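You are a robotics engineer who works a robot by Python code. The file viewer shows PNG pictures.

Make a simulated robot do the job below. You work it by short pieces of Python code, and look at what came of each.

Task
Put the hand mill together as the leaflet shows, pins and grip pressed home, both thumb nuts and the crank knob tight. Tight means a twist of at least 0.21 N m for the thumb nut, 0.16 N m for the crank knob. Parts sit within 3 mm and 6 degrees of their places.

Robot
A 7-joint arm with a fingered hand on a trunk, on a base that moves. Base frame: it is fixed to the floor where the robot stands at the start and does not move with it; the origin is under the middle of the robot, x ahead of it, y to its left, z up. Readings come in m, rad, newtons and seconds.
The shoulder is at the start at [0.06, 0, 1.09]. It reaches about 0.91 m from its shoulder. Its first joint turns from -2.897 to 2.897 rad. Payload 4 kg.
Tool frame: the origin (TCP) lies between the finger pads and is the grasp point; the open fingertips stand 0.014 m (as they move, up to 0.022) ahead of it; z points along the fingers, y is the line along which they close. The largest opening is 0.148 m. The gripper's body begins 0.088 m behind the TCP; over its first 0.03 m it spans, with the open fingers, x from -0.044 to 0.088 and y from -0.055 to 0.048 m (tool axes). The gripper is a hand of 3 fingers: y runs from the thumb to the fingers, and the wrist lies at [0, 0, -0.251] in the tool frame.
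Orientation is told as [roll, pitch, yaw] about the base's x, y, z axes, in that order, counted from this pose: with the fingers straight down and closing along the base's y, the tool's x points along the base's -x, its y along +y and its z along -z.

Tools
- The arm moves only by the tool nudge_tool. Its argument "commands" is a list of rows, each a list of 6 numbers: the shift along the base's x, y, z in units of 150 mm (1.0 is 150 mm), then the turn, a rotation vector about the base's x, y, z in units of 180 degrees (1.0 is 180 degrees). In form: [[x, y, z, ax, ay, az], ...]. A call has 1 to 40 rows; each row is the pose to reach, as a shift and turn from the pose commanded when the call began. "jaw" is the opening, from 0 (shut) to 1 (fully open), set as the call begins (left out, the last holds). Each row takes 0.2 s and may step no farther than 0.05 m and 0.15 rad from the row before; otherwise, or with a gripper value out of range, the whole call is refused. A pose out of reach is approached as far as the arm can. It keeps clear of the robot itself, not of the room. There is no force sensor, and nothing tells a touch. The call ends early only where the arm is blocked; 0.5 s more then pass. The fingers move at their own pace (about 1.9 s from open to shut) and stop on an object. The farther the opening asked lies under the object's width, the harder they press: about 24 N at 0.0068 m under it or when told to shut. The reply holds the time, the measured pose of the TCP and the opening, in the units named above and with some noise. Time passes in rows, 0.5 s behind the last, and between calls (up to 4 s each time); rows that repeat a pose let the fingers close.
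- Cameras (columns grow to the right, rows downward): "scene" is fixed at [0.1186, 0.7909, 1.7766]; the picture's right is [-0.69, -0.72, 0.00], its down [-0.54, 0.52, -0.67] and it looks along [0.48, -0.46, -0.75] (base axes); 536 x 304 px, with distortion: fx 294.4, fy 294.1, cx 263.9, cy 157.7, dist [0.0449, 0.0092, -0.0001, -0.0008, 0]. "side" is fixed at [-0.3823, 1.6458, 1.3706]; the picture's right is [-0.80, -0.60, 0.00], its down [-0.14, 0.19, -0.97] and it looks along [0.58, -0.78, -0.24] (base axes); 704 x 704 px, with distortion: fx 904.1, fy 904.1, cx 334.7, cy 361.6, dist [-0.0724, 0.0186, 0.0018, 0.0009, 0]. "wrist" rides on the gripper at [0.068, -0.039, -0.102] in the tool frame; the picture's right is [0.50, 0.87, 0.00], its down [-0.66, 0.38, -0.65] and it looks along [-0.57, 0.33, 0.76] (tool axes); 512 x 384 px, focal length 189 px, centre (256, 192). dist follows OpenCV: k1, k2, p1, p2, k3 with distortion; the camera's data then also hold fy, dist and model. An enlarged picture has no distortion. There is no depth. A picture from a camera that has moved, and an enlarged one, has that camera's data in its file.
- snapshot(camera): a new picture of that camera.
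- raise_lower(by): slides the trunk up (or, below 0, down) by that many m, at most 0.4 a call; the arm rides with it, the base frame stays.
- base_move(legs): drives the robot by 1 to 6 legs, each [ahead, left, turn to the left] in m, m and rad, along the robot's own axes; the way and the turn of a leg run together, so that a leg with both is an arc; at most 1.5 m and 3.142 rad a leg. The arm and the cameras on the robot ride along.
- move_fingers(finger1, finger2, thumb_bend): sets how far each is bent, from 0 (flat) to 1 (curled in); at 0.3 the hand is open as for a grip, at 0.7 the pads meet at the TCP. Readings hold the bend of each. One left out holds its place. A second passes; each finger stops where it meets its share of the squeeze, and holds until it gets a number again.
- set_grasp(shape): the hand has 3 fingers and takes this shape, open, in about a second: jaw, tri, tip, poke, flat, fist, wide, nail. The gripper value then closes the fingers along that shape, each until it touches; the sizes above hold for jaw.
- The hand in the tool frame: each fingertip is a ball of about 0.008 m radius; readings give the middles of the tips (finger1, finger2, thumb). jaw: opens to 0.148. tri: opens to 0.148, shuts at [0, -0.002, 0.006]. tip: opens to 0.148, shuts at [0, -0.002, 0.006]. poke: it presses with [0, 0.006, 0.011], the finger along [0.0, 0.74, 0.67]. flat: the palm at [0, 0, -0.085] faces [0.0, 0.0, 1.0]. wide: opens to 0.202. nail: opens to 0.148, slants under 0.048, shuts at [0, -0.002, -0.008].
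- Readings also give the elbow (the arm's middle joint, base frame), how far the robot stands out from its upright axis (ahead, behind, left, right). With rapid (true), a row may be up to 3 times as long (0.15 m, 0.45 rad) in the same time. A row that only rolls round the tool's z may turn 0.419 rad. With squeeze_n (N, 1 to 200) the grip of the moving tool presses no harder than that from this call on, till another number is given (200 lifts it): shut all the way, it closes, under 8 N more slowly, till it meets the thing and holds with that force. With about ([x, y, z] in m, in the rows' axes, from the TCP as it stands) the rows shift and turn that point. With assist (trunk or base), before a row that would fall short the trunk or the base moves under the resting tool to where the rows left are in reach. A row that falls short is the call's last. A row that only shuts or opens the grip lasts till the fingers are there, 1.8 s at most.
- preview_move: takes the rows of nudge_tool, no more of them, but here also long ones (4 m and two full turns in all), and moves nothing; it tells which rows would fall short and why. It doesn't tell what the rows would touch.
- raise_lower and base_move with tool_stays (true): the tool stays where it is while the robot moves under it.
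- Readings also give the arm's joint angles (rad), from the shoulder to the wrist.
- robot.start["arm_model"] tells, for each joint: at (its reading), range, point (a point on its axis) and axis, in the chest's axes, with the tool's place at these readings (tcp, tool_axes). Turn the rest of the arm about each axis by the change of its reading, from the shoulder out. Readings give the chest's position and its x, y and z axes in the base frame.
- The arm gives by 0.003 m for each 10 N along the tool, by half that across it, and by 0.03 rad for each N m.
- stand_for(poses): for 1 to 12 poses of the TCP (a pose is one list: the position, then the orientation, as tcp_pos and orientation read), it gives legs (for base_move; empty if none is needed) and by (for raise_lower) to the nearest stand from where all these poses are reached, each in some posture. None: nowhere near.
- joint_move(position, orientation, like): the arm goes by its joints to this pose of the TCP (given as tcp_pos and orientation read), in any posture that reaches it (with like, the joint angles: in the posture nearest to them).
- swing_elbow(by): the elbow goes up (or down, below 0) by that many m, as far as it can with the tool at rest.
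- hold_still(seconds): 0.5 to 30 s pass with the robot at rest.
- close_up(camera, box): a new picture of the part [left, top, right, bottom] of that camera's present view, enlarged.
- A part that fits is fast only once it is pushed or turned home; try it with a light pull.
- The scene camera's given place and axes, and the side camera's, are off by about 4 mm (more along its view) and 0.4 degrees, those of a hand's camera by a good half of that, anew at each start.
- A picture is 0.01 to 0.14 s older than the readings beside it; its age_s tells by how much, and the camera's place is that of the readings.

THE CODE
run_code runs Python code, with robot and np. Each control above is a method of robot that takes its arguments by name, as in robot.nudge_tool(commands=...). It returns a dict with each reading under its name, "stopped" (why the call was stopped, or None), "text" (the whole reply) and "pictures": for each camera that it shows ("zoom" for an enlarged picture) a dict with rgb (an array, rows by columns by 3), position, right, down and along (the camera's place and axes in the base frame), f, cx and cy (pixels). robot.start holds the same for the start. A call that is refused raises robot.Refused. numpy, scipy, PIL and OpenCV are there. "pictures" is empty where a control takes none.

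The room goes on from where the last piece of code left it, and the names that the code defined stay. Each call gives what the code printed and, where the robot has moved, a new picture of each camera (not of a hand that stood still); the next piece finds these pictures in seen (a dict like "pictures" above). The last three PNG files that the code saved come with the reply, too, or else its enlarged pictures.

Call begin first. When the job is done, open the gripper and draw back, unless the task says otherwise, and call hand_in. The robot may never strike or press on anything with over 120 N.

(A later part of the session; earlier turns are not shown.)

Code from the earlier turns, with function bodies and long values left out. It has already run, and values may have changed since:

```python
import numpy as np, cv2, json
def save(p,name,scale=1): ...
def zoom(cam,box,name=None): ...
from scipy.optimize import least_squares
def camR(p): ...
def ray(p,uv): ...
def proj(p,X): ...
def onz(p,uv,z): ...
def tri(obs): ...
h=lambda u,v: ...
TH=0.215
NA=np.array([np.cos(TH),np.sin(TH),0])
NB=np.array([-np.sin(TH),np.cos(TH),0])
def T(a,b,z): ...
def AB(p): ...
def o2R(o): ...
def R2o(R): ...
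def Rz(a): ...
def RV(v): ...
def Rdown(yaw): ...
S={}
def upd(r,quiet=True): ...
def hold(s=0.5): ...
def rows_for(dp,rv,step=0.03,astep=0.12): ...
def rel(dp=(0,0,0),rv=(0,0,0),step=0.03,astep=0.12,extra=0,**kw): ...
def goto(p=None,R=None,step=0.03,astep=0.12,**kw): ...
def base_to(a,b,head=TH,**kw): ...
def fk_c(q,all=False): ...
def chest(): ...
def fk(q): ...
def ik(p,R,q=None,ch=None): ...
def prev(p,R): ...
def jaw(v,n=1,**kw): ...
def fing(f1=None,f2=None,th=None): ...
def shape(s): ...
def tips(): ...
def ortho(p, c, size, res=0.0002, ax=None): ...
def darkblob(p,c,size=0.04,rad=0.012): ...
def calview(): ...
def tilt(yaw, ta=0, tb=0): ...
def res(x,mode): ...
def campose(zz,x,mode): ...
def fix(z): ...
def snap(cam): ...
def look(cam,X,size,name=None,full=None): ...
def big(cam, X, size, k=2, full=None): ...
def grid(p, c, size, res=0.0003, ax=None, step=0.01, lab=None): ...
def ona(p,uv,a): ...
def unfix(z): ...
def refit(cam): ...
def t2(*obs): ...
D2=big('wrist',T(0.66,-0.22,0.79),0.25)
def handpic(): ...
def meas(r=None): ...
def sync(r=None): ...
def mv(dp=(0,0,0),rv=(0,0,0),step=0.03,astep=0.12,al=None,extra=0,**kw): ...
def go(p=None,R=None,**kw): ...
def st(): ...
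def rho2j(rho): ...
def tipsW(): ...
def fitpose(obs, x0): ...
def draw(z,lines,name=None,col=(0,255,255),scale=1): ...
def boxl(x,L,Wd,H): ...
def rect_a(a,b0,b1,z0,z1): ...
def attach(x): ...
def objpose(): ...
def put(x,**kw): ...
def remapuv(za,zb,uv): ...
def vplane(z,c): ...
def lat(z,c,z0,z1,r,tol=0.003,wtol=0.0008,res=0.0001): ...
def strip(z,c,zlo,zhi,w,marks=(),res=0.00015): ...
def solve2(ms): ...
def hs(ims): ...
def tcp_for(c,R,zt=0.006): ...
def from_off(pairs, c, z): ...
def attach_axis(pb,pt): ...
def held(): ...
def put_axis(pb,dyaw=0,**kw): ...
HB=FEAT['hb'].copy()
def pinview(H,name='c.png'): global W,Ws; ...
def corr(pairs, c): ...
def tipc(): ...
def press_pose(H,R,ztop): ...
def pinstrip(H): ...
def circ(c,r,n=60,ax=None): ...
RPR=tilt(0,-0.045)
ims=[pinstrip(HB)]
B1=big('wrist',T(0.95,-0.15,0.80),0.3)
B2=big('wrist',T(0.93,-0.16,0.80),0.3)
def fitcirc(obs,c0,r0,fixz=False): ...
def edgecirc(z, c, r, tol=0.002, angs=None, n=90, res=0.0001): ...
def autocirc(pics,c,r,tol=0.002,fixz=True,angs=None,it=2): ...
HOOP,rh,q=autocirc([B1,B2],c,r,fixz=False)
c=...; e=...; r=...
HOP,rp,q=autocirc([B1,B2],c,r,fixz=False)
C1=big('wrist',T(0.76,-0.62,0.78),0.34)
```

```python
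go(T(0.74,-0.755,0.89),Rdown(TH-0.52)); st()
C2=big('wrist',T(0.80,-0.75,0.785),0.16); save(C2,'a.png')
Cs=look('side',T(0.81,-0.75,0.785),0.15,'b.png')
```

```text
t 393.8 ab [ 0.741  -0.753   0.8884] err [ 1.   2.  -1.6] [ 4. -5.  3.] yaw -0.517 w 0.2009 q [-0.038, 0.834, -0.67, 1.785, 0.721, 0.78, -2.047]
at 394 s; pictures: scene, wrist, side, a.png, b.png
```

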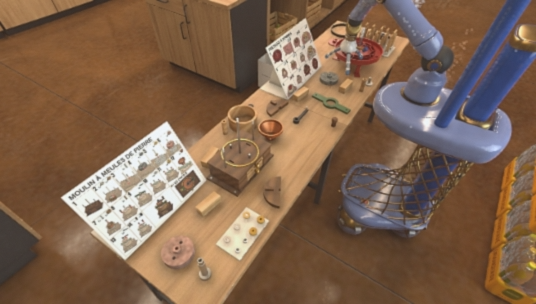

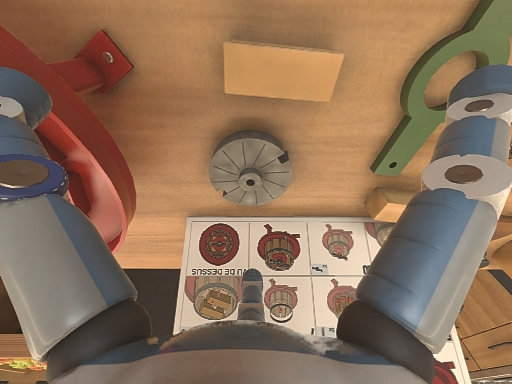

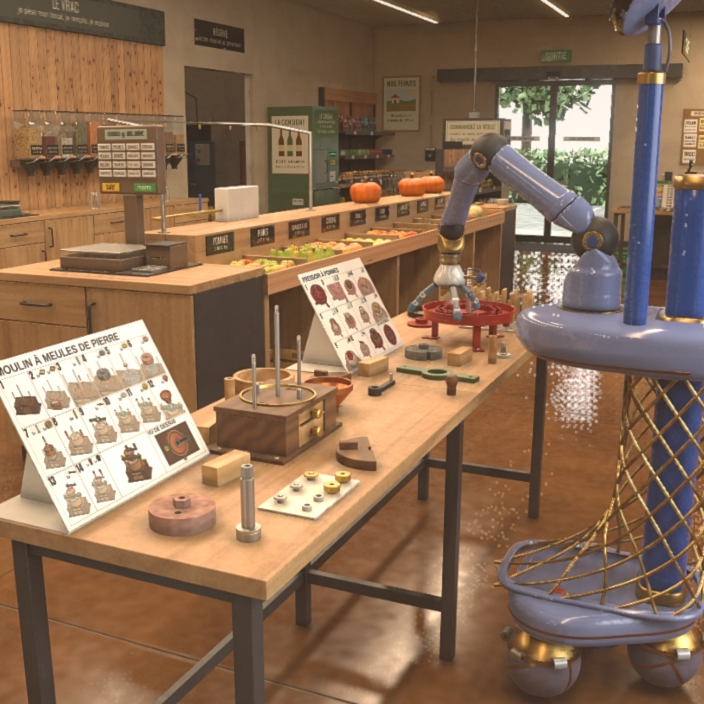

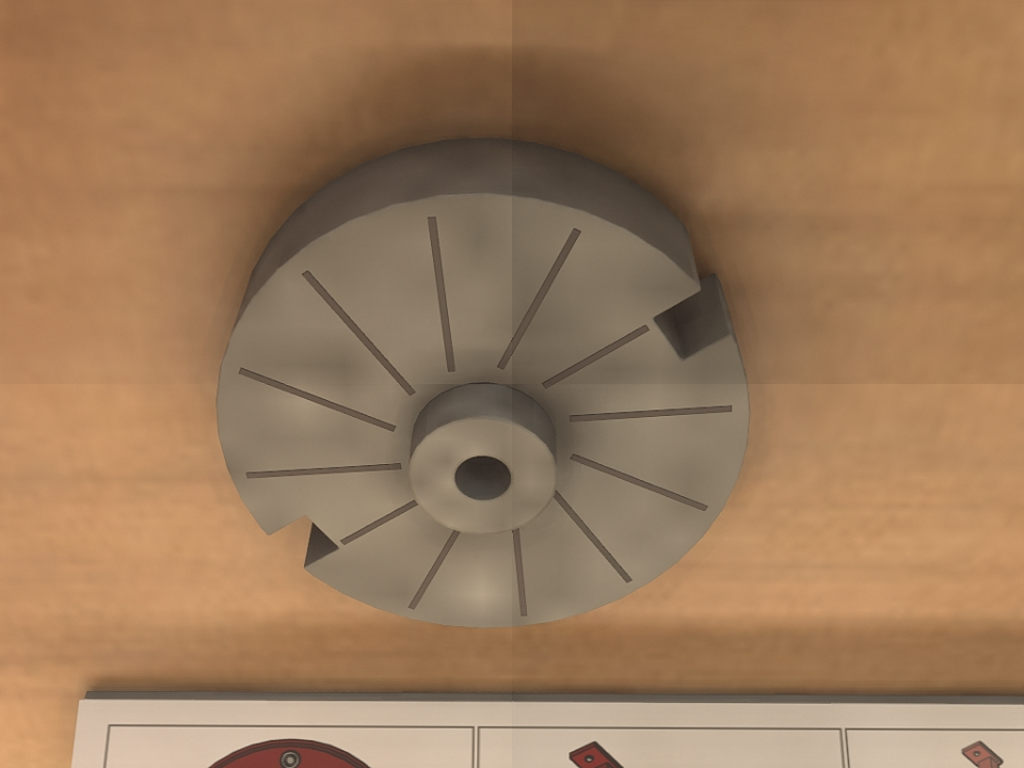

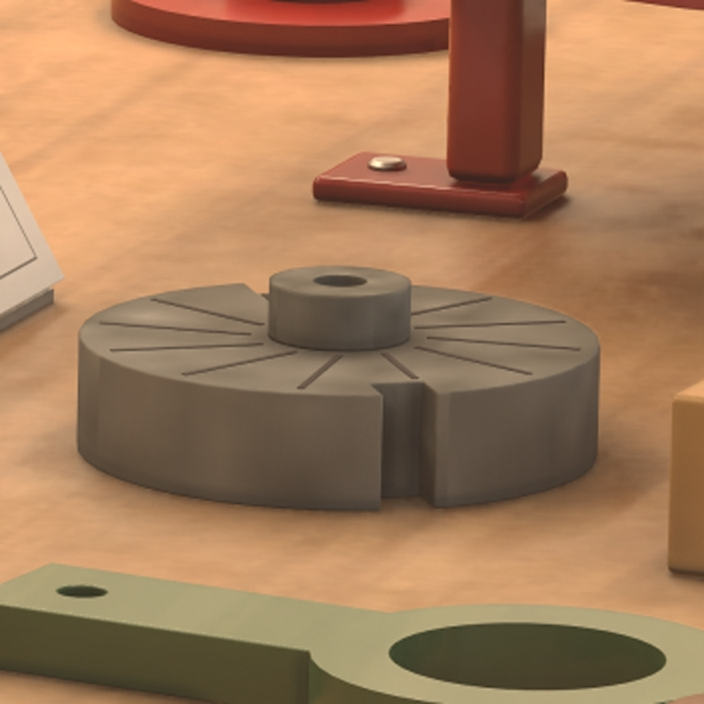

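```python
print('boss hole',t2((C1,(229,436)),(C2,(483,478))),t2((Cs,(341,281)),(C2,(483,478))))
print('notch',t2((C1,(291,369)),(C2,(655,319))),t2((C1,(308,385)),(C2,(683,358))))
zb_=0.786
c,r,e=fitcirc([(C2,[(217,410),(483,628),(748,410),(483,194),(300,252),(640,585)])],T(0.81,-0.75,zb_),0.055,fixz=True); print(AB(c),r,e)
BED,rb,q=autocirc([C2],np.r_[c[:2],zb_],r); print(AB(BED),rb,q)
cb,r1,q=autocirc([C2],np.r_[BED[:2],0.798],0.015,tol=0.003); print('boss',AB(cb),r1,q)
cb,r1,q=autocirc([C2],cb,0.0056); print('hole',AB(cb),r1,q)
print('notch pts',[AB(onz(C2,u,zb_)-BED).round(4).tolist() for u in [(655,319),(683,358),(700,290),(733,334),(305,517),(339,549),(269,534),(305,566)]])
print('bottom front',AB(onz(C2,(483,138),0.761)),'table back edge',AB(onz(C1,(850,722),0.761)),AB(onz(B1,(900,622),0.761)))
print('crank pin',t2((C1,(945,375)),(D2,(43,638))))
print('bridge hole',AB(onz(C1,(618,392),0.773)))
save(strip(Cs,BED,0.75,0.81,0.13,res=0.0002),'a.png')
```

```text
boss hole ([0.812, -0.756, 0.801], 0.4) ([0.8149, -0.7559, 0.7977], 0.7)
notch ([0.7842, -0.7232, 0.7872], 0.6) ([0.792, -0.7171, 0.788], 0.3)
[ 0.8137 -0.7562  0.786 ] 0.05455829571818632 0.4334925048077379
[ 0.8136 -0.7561  0.786 ] 0.05473895992675967 0.9340659340659341
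boss [ 0.8135 -0.7561  0.798 ] 0.014715164858806796 0.8571428571428571
hole [ 0.8138 -0.7561  0.798 ] 0.005671508063597348 1.0
notch pts [[-0.0294, 0.0332, 0.0], [-0.0206, 0.0395, 0.0], [-0.0357, 0.0412, 0.0], [-0.0262, 0.0486, 0.0], [0.0208, -0.0392, 0.0], [0.0302, -0.0326, 0.0], [0.0258, -0.0477, 0.0], [0.0354, -0.0407, 0.0]]
bottom front [ 0.7592 -0.7562  0.761 ] table back edge [ 1.1156 -0.3165  0.761 ] [1.1145 0.0822 0.761 ]
crank pin ([0.7837, -0.4196, 0.7922], 0.3)
bridge hole [ 0.8015 -0.5661  0.773 ]
at 394 s; pictures: a.png
```

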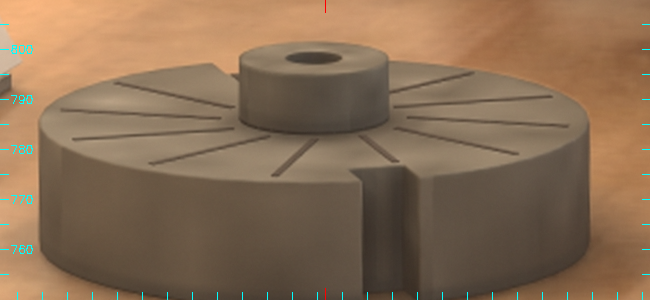

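```python
print('block',[AB(onz(C1,u,0.799)).round(3).tolist() for u in [(23,39),(333,68),(347,202),(72,177)]],'foot',AB(onz(C1,(368,186),0.761)))
go(T(0.78,-0.72,0.92)); 
shape('nail'); jaw(0.257,squeeze_n=200); hold(); print(tips().ravel(),S['bend'])
fing(0.3,0.3); hold(); print(tips().ravel(),S['bend'])
fing(0.36,0.36); hold(); print(tips().ravel(),S['bend'])
fing(0.3,0.3); mv((0,0,0.005)); print(tips().ravel(),S['bend'])
look('side',S['mp']+[0,0,0.04],0.22,'a.png');
```

```text
block [[0.673, -0.776, 0.799], [0.68, -0.679, 0.799], [0.717, -0.681, 0.799], [0.71, -0.78, 0.799]] foot [ 0.7161 -0.6811  0.761 ]
[ 0.0231  0.0137 -0.0079 -0.0239  0.0142 -0.0081  0.     -0.0275 -0.0078] [0.64, 0.64, 0.53]
[ 0.0516  0.0305  0.0066 -0.0514  0.0306  0.0067  0.     -0.0275 -0.0078] [0.42, 0.42, 0.47]
[ 0.0607  0.0355  0.006  -0.0616  0.035   0.0063  0.     -0.0275 -0.0078] [0.36, 0.36, 0.47]
[ 0.0701  0.0411  0.0061 -0.0706  0.0409  0.0066  0.     -0.0275 -0.0078] [0.29, 0.3, 0.47]
at 404 s; pictures: scene, wrist, side, a.png
```

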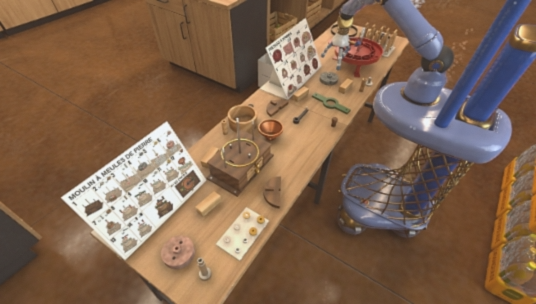

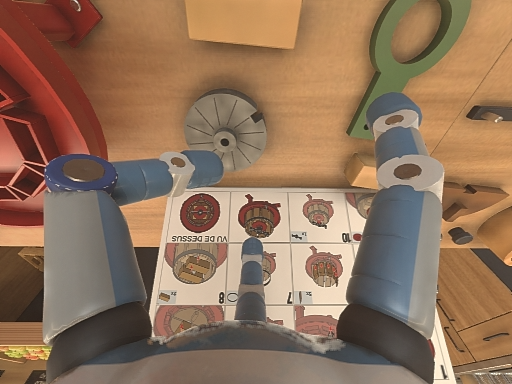

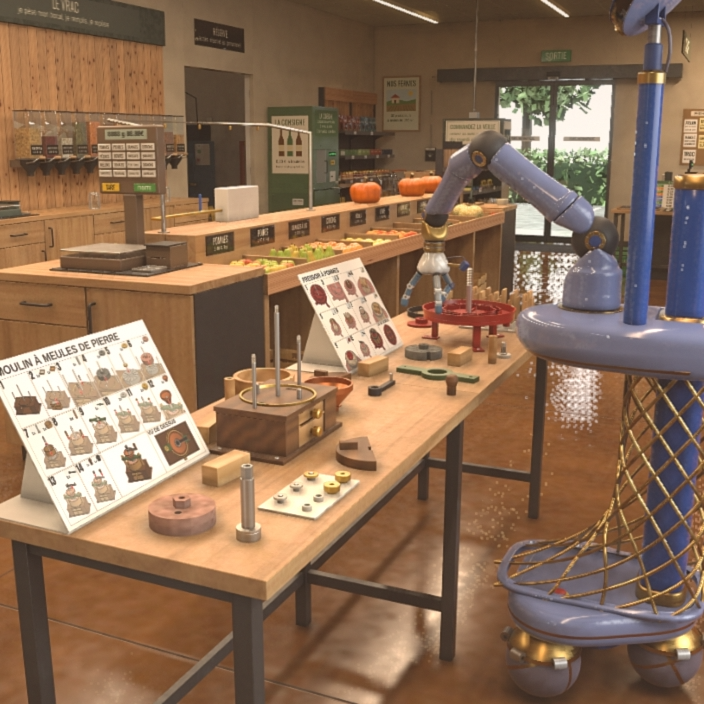

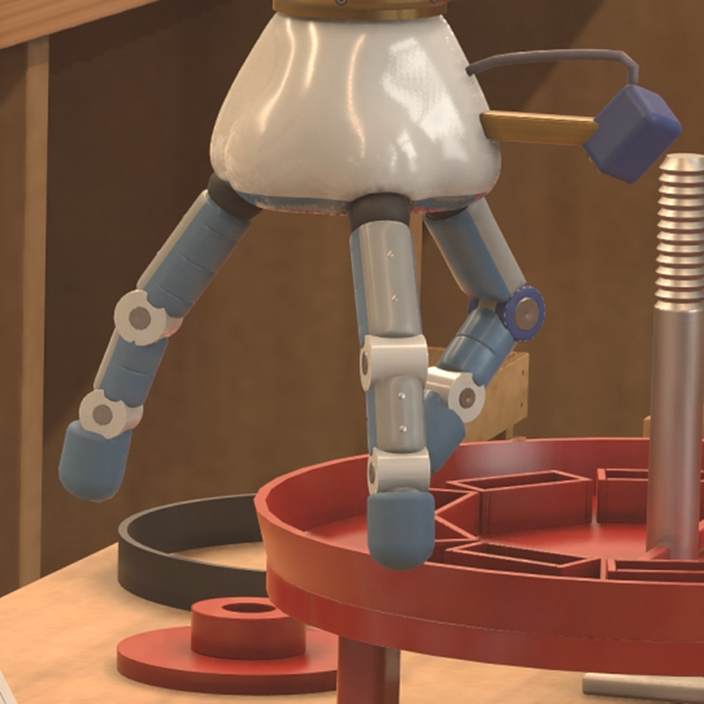

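```python
shape('jaw'); 
def Ry(phi): return Rdown(TH+np.radians(phi)-np.pi/2)    # tool +y points along table angle phi
jaw(rho2j(0.073)); RB=Ry(-30)
go(T(0.8136,-0.7561,0.88),RB); go(T(0.8136,-0.7561,0.82),RB,step=0.015); st()
W=look('wrist',BED,0.16); c,r,q=autocirc([W],np.r_[BED[:2],0.798],0.0057,tol=0.003); print(AB(c),r,q)
go(np.r_[c[:2],0.795],RB,step=0.01); go(np.r_[c[:2],0.781],RB,step=0.006); st(); print(AB(tipsW()))
look('side',BED+[0,0,0.02],0.22,'a.png');
```

```text
t 410.4 ab [ 0.8137 -0.7574  0.8209] err [ 0.1 -1.3  0.9] [-1. -2. -0.] yaw -2.095 w 0.1286 q [-0.133, 1.243, -0.892, 1.436, 1.075, 0.991, -0.501]
[ 0.8135 -0.7578  0.798 ] 0.005684963702780317 1.0
t 412.4 ab [ 0.8131 -0.7572  0.7809] err [-0.4  0.6 -0.1] [-1. -1.  1.] yaw -2.093 w 0.1286 q [-0.103, 1.307, -0.84, 1.403, 1.103, 0.934, -0.508]
[[ 0.8756 -0.7206  0.7754]
 [ 0.8129 -0.8305  0.7751]
 [ 0.75   -0.7209  0.7755]]
at 412 s; pictures: scene, wrist, side, a.png
```

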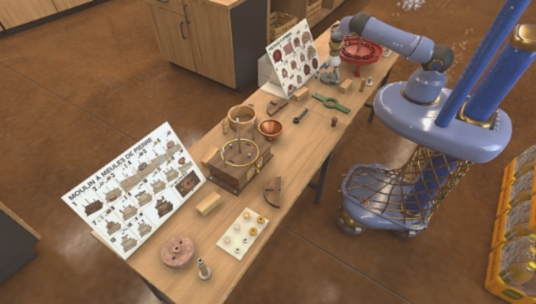

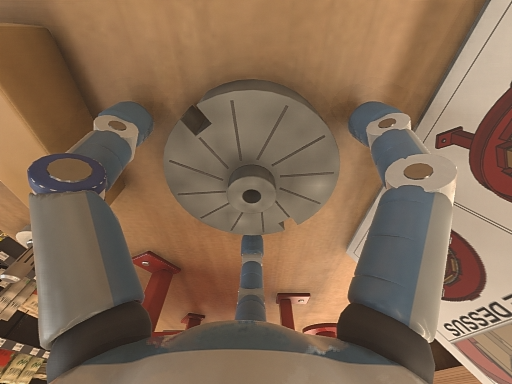

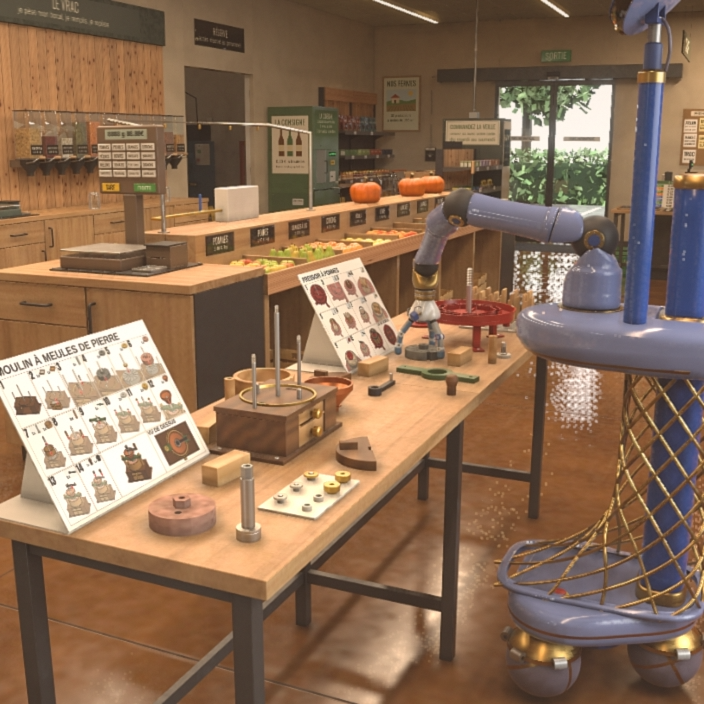

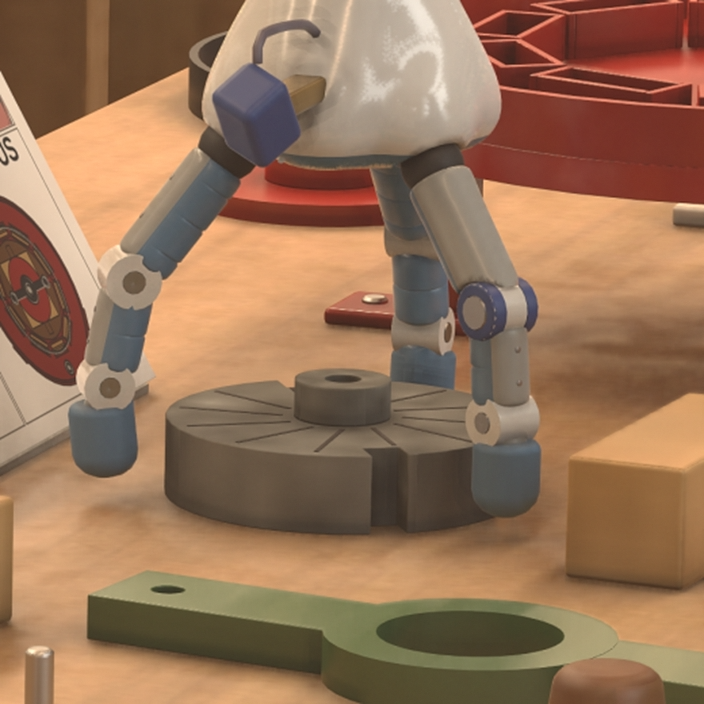

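```python
jaw(0,squeeze_n=200); hold(); print(S['grip_width'],tips().ravel())
mv((0,0,0.015),step=0.004,al=0); st(); print(tips().ravel())
mv((0,0,0.06),step=0.012,al=0); st(); print(tips().ravel())
r=upd(robot.swing_elbow(by=0.15)); print(S['elbow'],S['joint angles']); sync()
look('side',S['mp']+[0,0,0.0],0.22,'a.png');
```

```text
0.1016 [ 0.0515  0.0308  0.0065 -0.0503  0.0295  0.0061  0.0004 -0.06    0.0055]
t 415.7 ab [ 0.8141 -0.7579  0.796 ] err [ 0.8 -0.3  0.1] [-0. -2.  0.] yaw -2.094 w 0.1014 q [-0.11, 1.278, -0.85, 1.421, 1.086, 0.948, -0.506]
[ 0.0515  0.0308  0.0065 -0.0503  0.0295  0.0061  0.0004 -0.06    0.0055]
t 417.2 ab [ 0.8141 -0.7577  0.8542] err [ 0.7 -0.1 -1.8] [-1. -1.  0.] yaw -2.094 w 0.1014 q [-0.15, 1.173, -0.923, 1.459, 1.026, 1.033, -0.485]
[ 0.052   0.0287  0.0062 -0.0509  0.0296  0.006   0.0004 -0.06    0.0055]
[0.7222, -0.4738, 1.3074] [0.183, 0.96, -0.332, 1.45, 0.38, 0.796, -0.117]
at 418 s; pictures: scene, wrist, side, a.png
```

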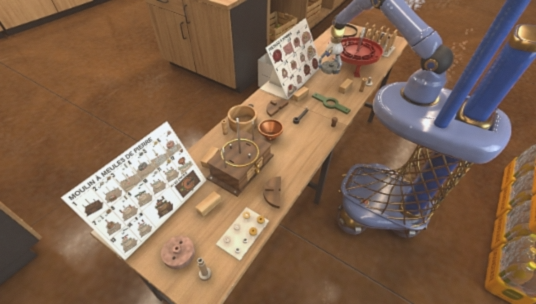

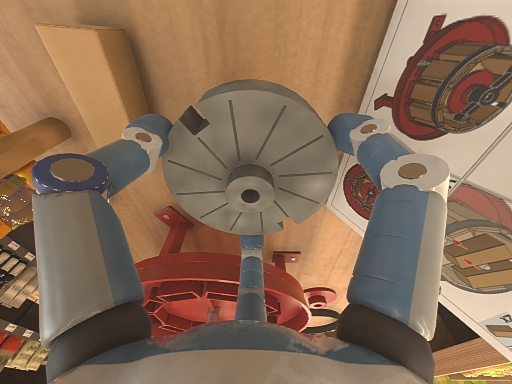

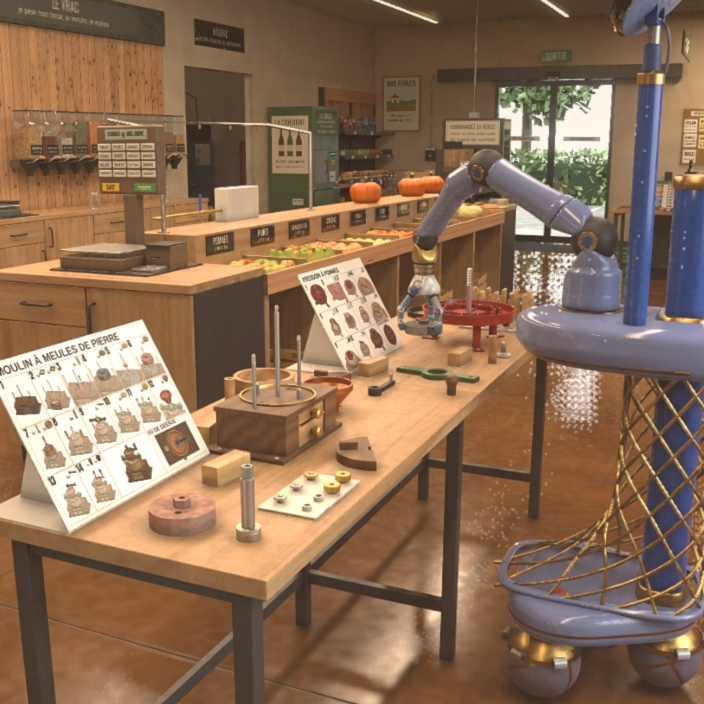

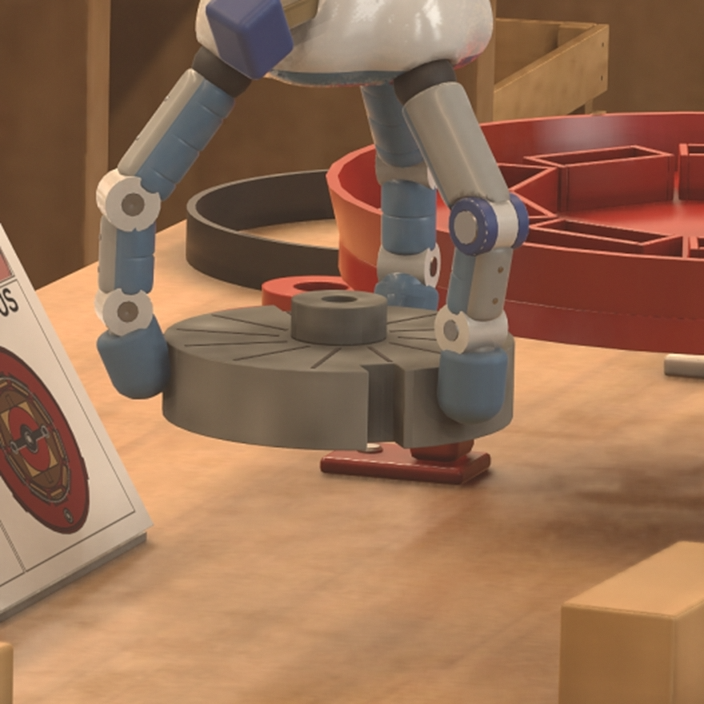

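```python
go(T(0.74,-0.70,0.89),RB,step=0.02); RB2=Ry(25.2)
go(T(0.70,-0.45,0.89),RB2,step=0.025); go(T(0.67,-0.18,0.86),RB2,step=0.025); st()
go(T(0.67,-0.18,0.795),RB2,step=0.012); go(T(0.67,-0.18,0.7805),RB2,step=0.003,al=0); st(); print(tips().ravel())
jaw(rho2j(0.075)); mv((0,0,0.06),step=0.012); go(T(0.66,-0.2,0.93),Ry(60)); 
base_to(0.25,-0.02); base_to(0.28,-0.02); sync()
go(T(0.65,-0.2,0.87),Ry(60)); st()
W=big('wrist',T(0.67,-0.18,0.786),0.14); c,r,q=autocirc([W],T(0.67,-0.18,0.798),0.0057,tol=0.003); print(AB(c),r,q)
BED,rb,q=autocirc([W],np.r_[c[:2],0.786],0.0547); print(AB(BED),rb,q)
save(grid(W,BED,0.13,0.0002),'a.png')
```

```text
large error [3.2 0.7 0.8] [0.2 3.2 0.2]
  large error [-3.1 -0.2  1.6] [-1.9  4.7 -2.8]
t 425.6 ab [ 0.6669 -0.1802  0.8616] err [-3.1 -0.2  1.6] [-2.  5. -3.] yaw -1.134 w 0.1013 q [-0.894, 0.86, -0.138, 1.588, 0.164, 0.707, 0.253]
t 429.5 ab [ 0.67   -0.1812  0.7824] err [-0.  -1.2  1.9] [ 4. -1. -1.] yaw -1.132 w 0.1012 q [-0.869, 1.038, -0.108, 1.532, 0.176, 0.576, 0.241]
[ 0.0507  0.0283  0.0063 -0.0521  0.0291  0.0067  0.0004 -0.06    0.0055]
base [ 0.249  -0.0155  1.1434] [0.2491, 0.0389, 0.234] [0.499, 0.324, 0.428, 0.29]
base [ 0.2794 -0.0209  1.144 ] [0.2787, 0.0399, 0.233] [0.498, 0.296, 0.428, 0.293]
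  large error [ 2.7 -1.2 -1.3] [-0.1  0.5 -1.2]
t 444.5 ab [ 0.6527 -0.2012  0.8687] err [ 2.7 -1.2 -1.3] [-0.  1. -1.] yaw -0.525 w 0.1342 q [0.592, 0.571, 0.052, 2.21, -0.08, 0.365, -1.499]
[ 0.6703 -0.1809  0.798 ] 0.0056992352332745164 1.0
[ 0.6701 -0.1809  0.786 ] 0.05499234122138276 0.945054945054945
at 445 s; pictures: scene, wrist, side, a.png
```

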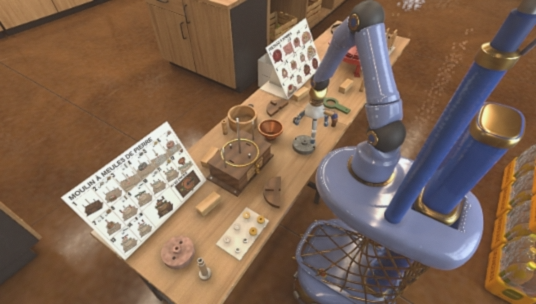

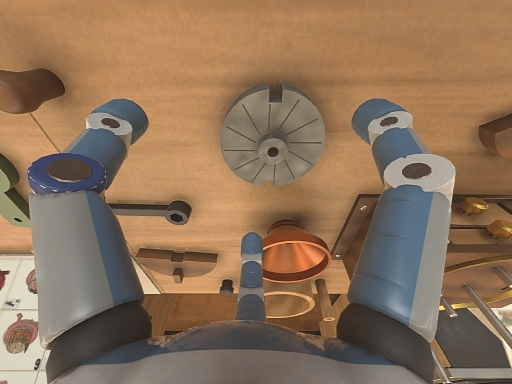

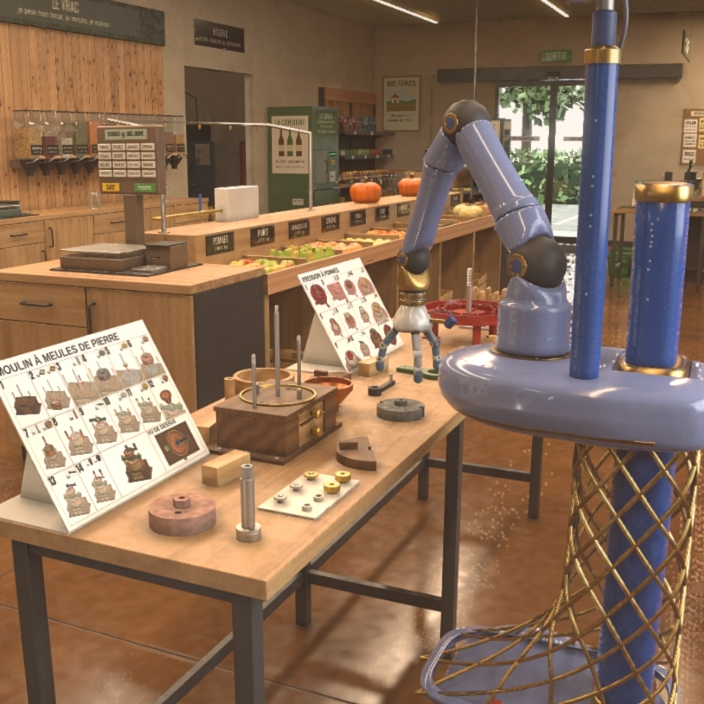

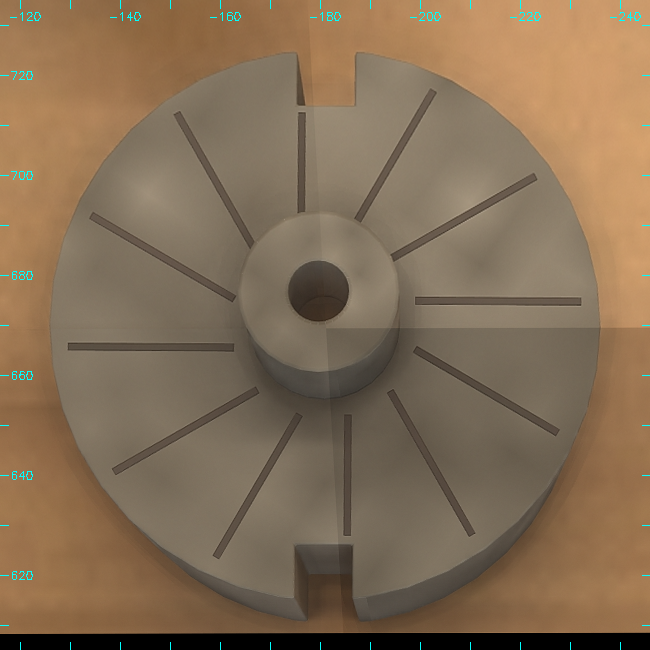

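```python
def Rlean(phi,th): return Ry(phi)@RV([-np.radians(th),0,0])
def hdir(phi): return np.cos(np.radians(phi))*NA+np.sin(np.radians(phi))*NB
def mixed(rt=0.027,b=0.3):
    shape('nail'); jaw(rho2j(rt),squeeze_n=200); hold(); fing(b,b); fing(b,b); hold(); print(tips().ravel())
mixed()
RL=Rlean(60,15); print(AB(RL[:,1]),AB(RL[:,2]))
Q=np.r_[BED[:2],0.7805]; G=Q-RL@np.array([0,0.033,0.006])
go(G+[0,0,0.07]-0.004*hdir(60),RL); go(G+[0,0,0.025]-0.004*hdir(60),RL,step=0.012); st()
go(G-0.004*hdir(60),RL,step=0.006); st(); t=tipsW(); print(AB(t),np.linalg.norm((t-Q)[:,:2],axis=1))
look('side',Q+[0,0,0.03],0.22,'a.png');
```

```text
[ 0.0717  0.0413  0.0056 -0.071   0.0413  0.0055  0.0005 -0.0267 -0.0079]
[0.483  0.8365 0.2588] [ 0.1294  0.2241 -0.9659]
t 454.0 ab [ 0.6516 -0.2123  0.8026] err [ 0.2  1.1 -0.1] [2. 0. 4.] yaw -0.52 w 0.0845 q [1.044, 0.843, 0.335, 2.114, 0.016, 0.284, -1.85]
t 455.4 ab [ 0.6513 -0.2118  0.7767] err [-0.1  1.6 -1. ] [ 1.  2. -4.] yaw -0.528 w 0.0845 q [1.033, 0.915, 0.318, 2.091, 0.003, 0.237, -1.85]
[[ 0.6102 -0.14    0.7822]
 [ 0.7323 -0.2121  0.7808]
 [ 0.6368 -0.2356  0.7774]] [0.0726 0.0695 0.064 ]
at 455 s; pictures: scene, wrist, side, a.png
```

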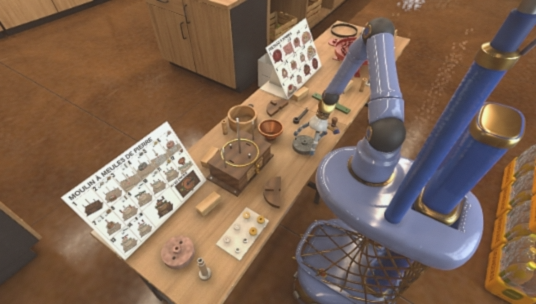

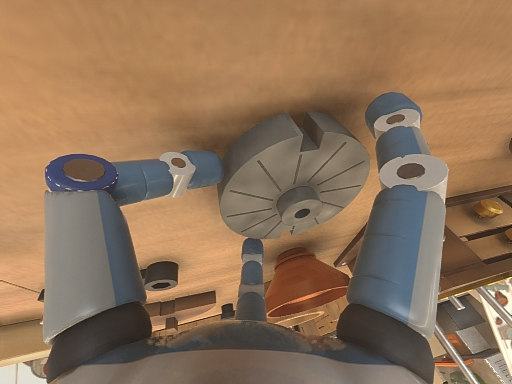

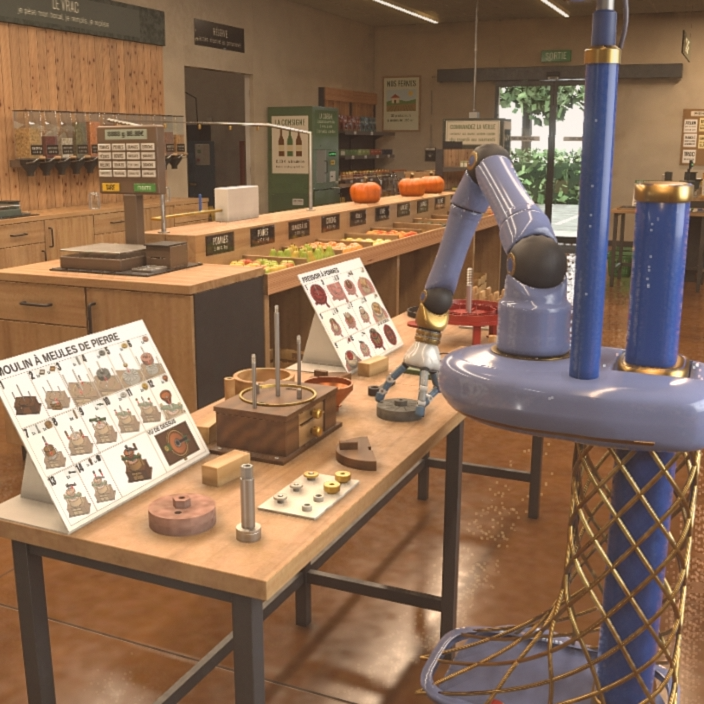

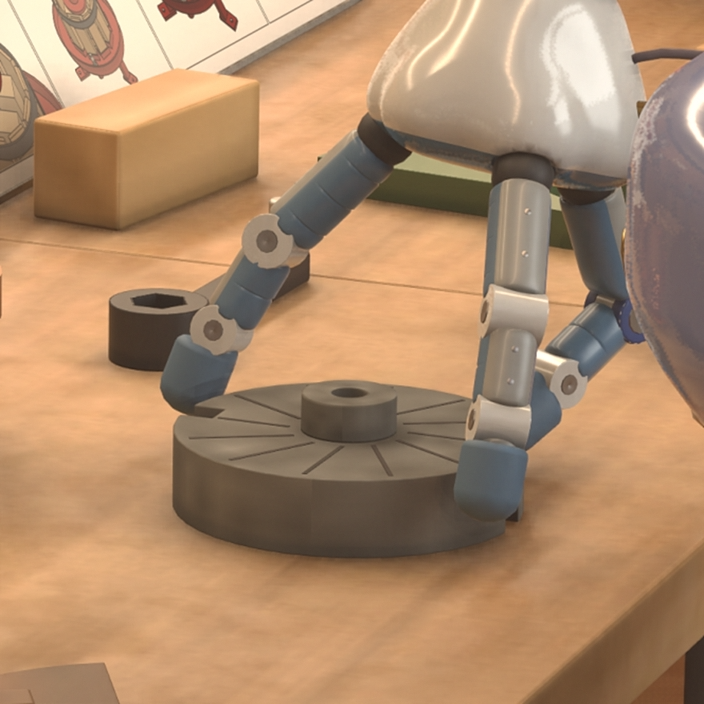

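```python
W=look('wrist',BED,0.14); c,r,q=autocirc([W],np.r_[BED[:2],0.798],0.0057,tol=0.003); print(AB(c),r,q)
t=W['mp']+tips()@W['mR'].T; Qm=np.r_[c[:2],0.7805]; print(np.linalg.norm((t-Qm)[:,:2],axis=1), W['mR'].T@(Qm-W['mp']))
hx=hdir(150); hy=hdir(60)
dx=(Qm-(t[0]+t[1])/2)@hx; dy=(Qm-t[2])@hy-0.0620; dz=0.7805-(t[0,2]+t[1,2])/2; print(dx,dy,dz)
mv(dx*hx+dy*hy+[0,0,dz],step=0.002,al=0); st()
fing(0.345,0.345); print(tips().ravel())
fing(0.42,0.42); hold(); print(tips().ravel(),S['bend'])
mv((0,0,0.010),step=0.002,al=0); st(); print(tips().ravel())
Ws=look('side',Q+[0,0,0.02],0.18,'a.png');
```

```text
[ 0.6688 -0.1805  0.798 ] 0.005639879752059171 1.0
[0.0713 0.0709 0.0637] [0.0006 0.0356 0.0056]
-0.00013996225611428832 0.0017009357597668473 -0.0010042443772417808
t 456.1 ab [ 0.6528 -0.2121  0.7774] err [ 0.5 -0.7  1. ] [ 0.  1. -3.] yaw -0.528 w 0.0845 q [1.03, 0.915, 0.318, 2.089, 0.003, 0.236, -1.847]
[ 0.0654  0.0363  0.0063 -0.065   0.0373  0.0063  0.0005 -0.0267 -0.0079]
[ 0.0608  0.0338  0.0065 -0.0601  0.0341  0.0052  0.0005 -0.0267 -0.0079] [0.36, 0.37, 0.47]
t 459.9 ab [ 0.6521 -0.2118  0.7864] err [-0.3 -0.3 -0. ] [ 0.  1. -4.] yaw -0.529 w 0.0715 q [1.033, 0.887, 0.325, 2.101, 0.005, 0.251, -1.841]
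[ 0.0605  0.0321  0.0058 -0.0584  0.0319  0.006  -0.0002 -0.0279 -0.0076]
at 460 s; pictures: scene, wrist, side, a.png
```

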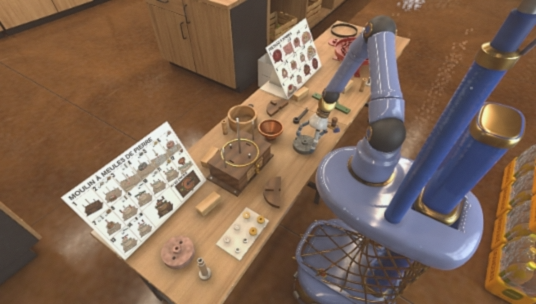

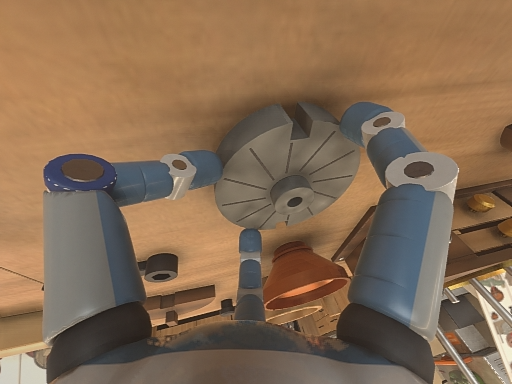

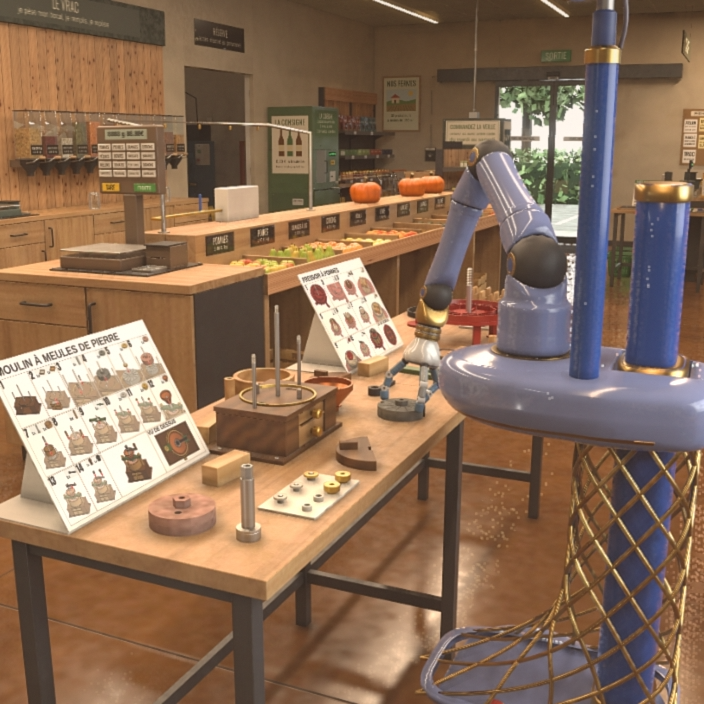

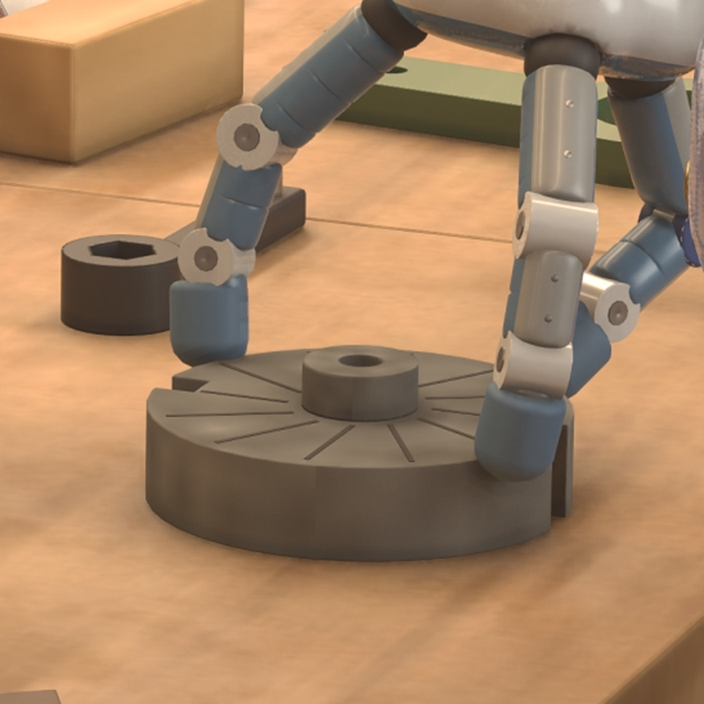

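```python
fing(0.32,0.32); print(tips().ravel())
mv(-0.002*hy+[0,0,-0.012],step=0.003,al=0); st()
W=look('wrist',BED,0.14); c,r,q=autocirc([W],np.r_[BED[:2],0.798],0.0057,tol=0.004); print(AB(c),r,q)
t=W['mp']+tips()@W['mR'].T; Qm=np.r_[c[:2],0.7785]; print(np.linalg.norm((t-Qm)[:,:2],axis=1), W['mR'].T@(Qm-W['mp']),t[:,2])
dx=(Qm-(t[0]+t[1])/2)@hx; dy=(Qm-t[2])@hy-0.0615; print(dx,dy)
mv(dx*hx+dy*hy,step=0.002,al=0); st()
r=fing(0.7,0.7); print(r['text']); 
for i in range(3): hold(); print(tips().ravel(),S['bend'])
Ws=look('side',Q+[0,0,0.02],0.18,'a.png');
```

```text
[ 0.0686  0.0366  0.0077 -0.0675  0.0366  0.0066 -0.0005 -0.027  -0.0084]
t 462.3 ab [ 0.6511 -0.214   0.7742] err [-0.2 -0.8 -0.3] [ 0.  0. -3.] yaw -0.528 w 0.0806 q [1.035, 0.923, 0.318, 2.086, -0.003, 0.232, -1.848]
[ 0.6688 -0.1824  0.798 ] 0.005709672016294943 0.989010989010989
[0.0672 0.0676 0.0645] [0.0006 0.0361 0.0052] [0.7778 0.7785 0.7753]
0.00019890677975197062 0.002946850302528864
t 462.9 ab [ 0.6524 -0.2108  0.7733] err [-0.3 -0.2 -1.1] [ 0.  0. -3.] yaw -0.528 w 0.081 q [1.028, 0.925, 0.316, 2.087, -0.002, 0.227, -1.843]
t: 463.8
tcp_pos: [0.6829, -0.0653, 0.7736]
orientation: [0.263, 0.004, -0.314]
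grip_width: 0.0728
shape: fingers
bend: [0.37, 0.37, 0.46]
fingertips: [[0.0604, 0.0336, 0.0074], [-0.0605, 0.0333, 0.0074], [-0.0003, -0.0293, -0.0068]]
joint angles: [1.028, 0.923, 0.319, 2.089, -0.002, 0.229, -1.843]
elbow: [0.5471, -0.1446, 1.32]
trunk travel left (down, up): [-0.579, 0.011]
robot x, y, heading: [0.2786, 0.0399, 0.233]
stands out: [0.449, 0.296, 0.325, 0.328]
chest position: [0.2775, 0.0393, 1.1442]
chest axes: [[0.9723, 0.2338, -0.0001], [-0.2338, 0.9723, -0.0002], [0.0, 0.0002, 1.0]]
[ 0.0604  0.0336  0.0074 -0.0605  0.0333  0.0074 -0.0003 -0.0293 -0.0068] [0.37, 0.37, 0.46]
[ 0.0604  0.0336  0.0074 -0.0605  0.0333  0.0074 -0.0003 -0.0293 -0.0068] [0.37, 0.37, 0.46]
[ 0.0604  0.0336  0.0074 -0.0605  0.0333  0.0074 -0.0003 -0.0293 -0.0068] [0.37, 0.37, 0.46]
at 465 s; pictures: scene, wrist, side, a.png
```

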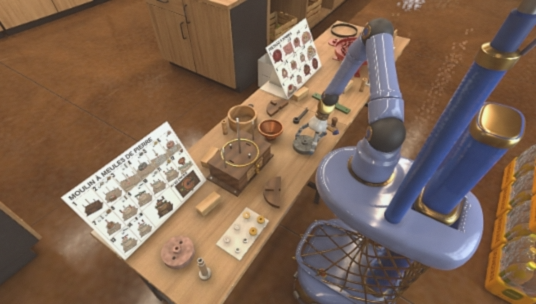

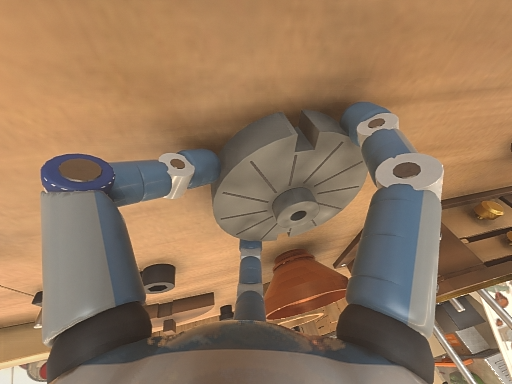

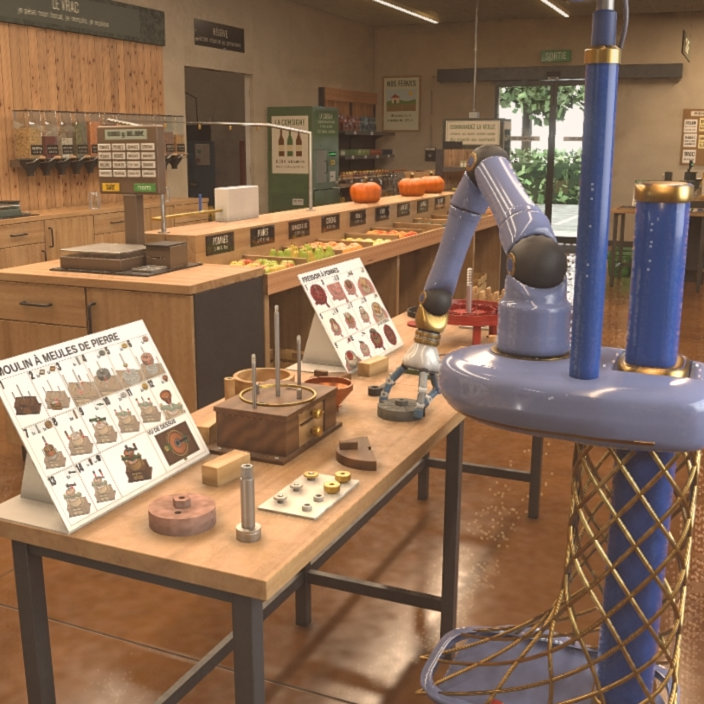

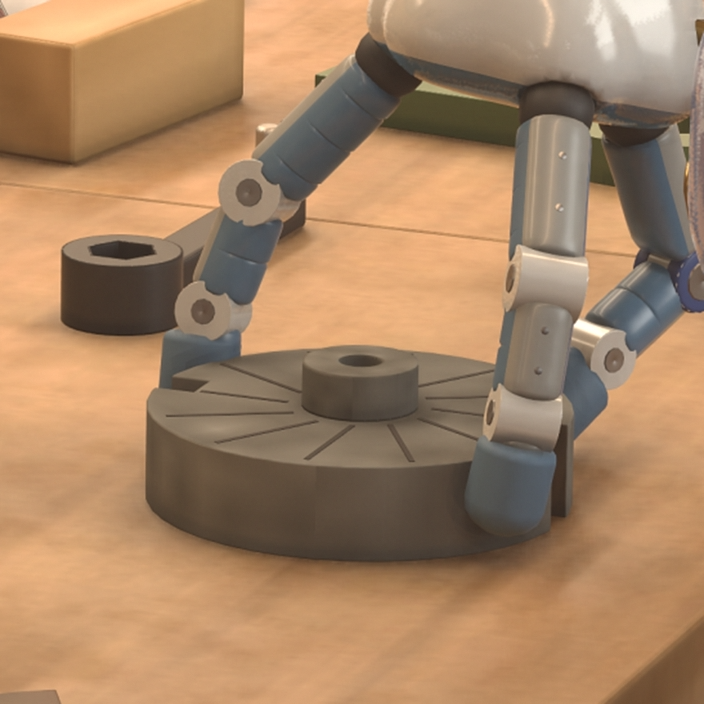

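```python
def wz(box): 
    z=zoom('wrist',box); z['tp']=S['p'].copy(); z['tR']=S['R'].copy(); z['cam']='wrist'; return fix(z)
def shift(a,b):
    A=cv2.cvtColor(np.asarray(a['rgb']).astype(np.uint8),cv2.COLOR_RGB2GRAY).astype(np.float32); B=cv2.cvtColor(np.asarray(b['rgb']).astype(np.uint8),cv2.COLOR_RGB2GRAY).astype(np.float32)
    t=A[112:272,176:336]; r=cv2.matchTemplate(B,t,cv2.TM_CCOEFF_NORMED); _,m,_,l=cv2.minMaxLoc(r); return l[0]-176,l[1]-112,round(m,2)
bx=[255,180,335,240]; ref=wz(bx); print(ref['f'])
for i in range(5):
    mv((0,0,0.002),step=0.001,al=0); print(S['err'].round(1),shift(ref,wz(bx)),tips().ravel())
Ws=look('side',Q+[0,0,0.02],0.18,'a.png');
```

```text
1209.6
[-1.3 -0.5 -1.6] (-10, -9, 0.99) [ 0.0616  0.0322  0.0079 -0.0597  0.0319  0.0082  0.0001 -0.0302 -0.0074]
[ 0.2  0.2 -2.2] (-17, -15, 0.99) [ 0.062   0.0323  0.0078 -0.0602  0.0305  0.0093  0.0001 -0.0302 -0.0074]
[-0.2  1.2 -2.7] (-17, -17, 1.0) [ 0.0611  0.0317  0.0081 -0.0602  0.0305  0.0093  0.0001 -0.0302 -0.0074]
[ 0.  -0.2 -1.8] (-17, -18, 1.0) [ 0.0611  0.0317  0.0081 -0.0602  0.0305  0.0093  0.0001 -0.0302 -0.0074]
[ 0.5 -0.6 -0.6] (-17, -18, 1.0) [ 0.0611  0.0317  0.0081 -0.0602  0.0305  0.0093  0.0001 -0.0302 -0.0074]
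at 469 s; pictures: scene, wrist, side, a.png
```

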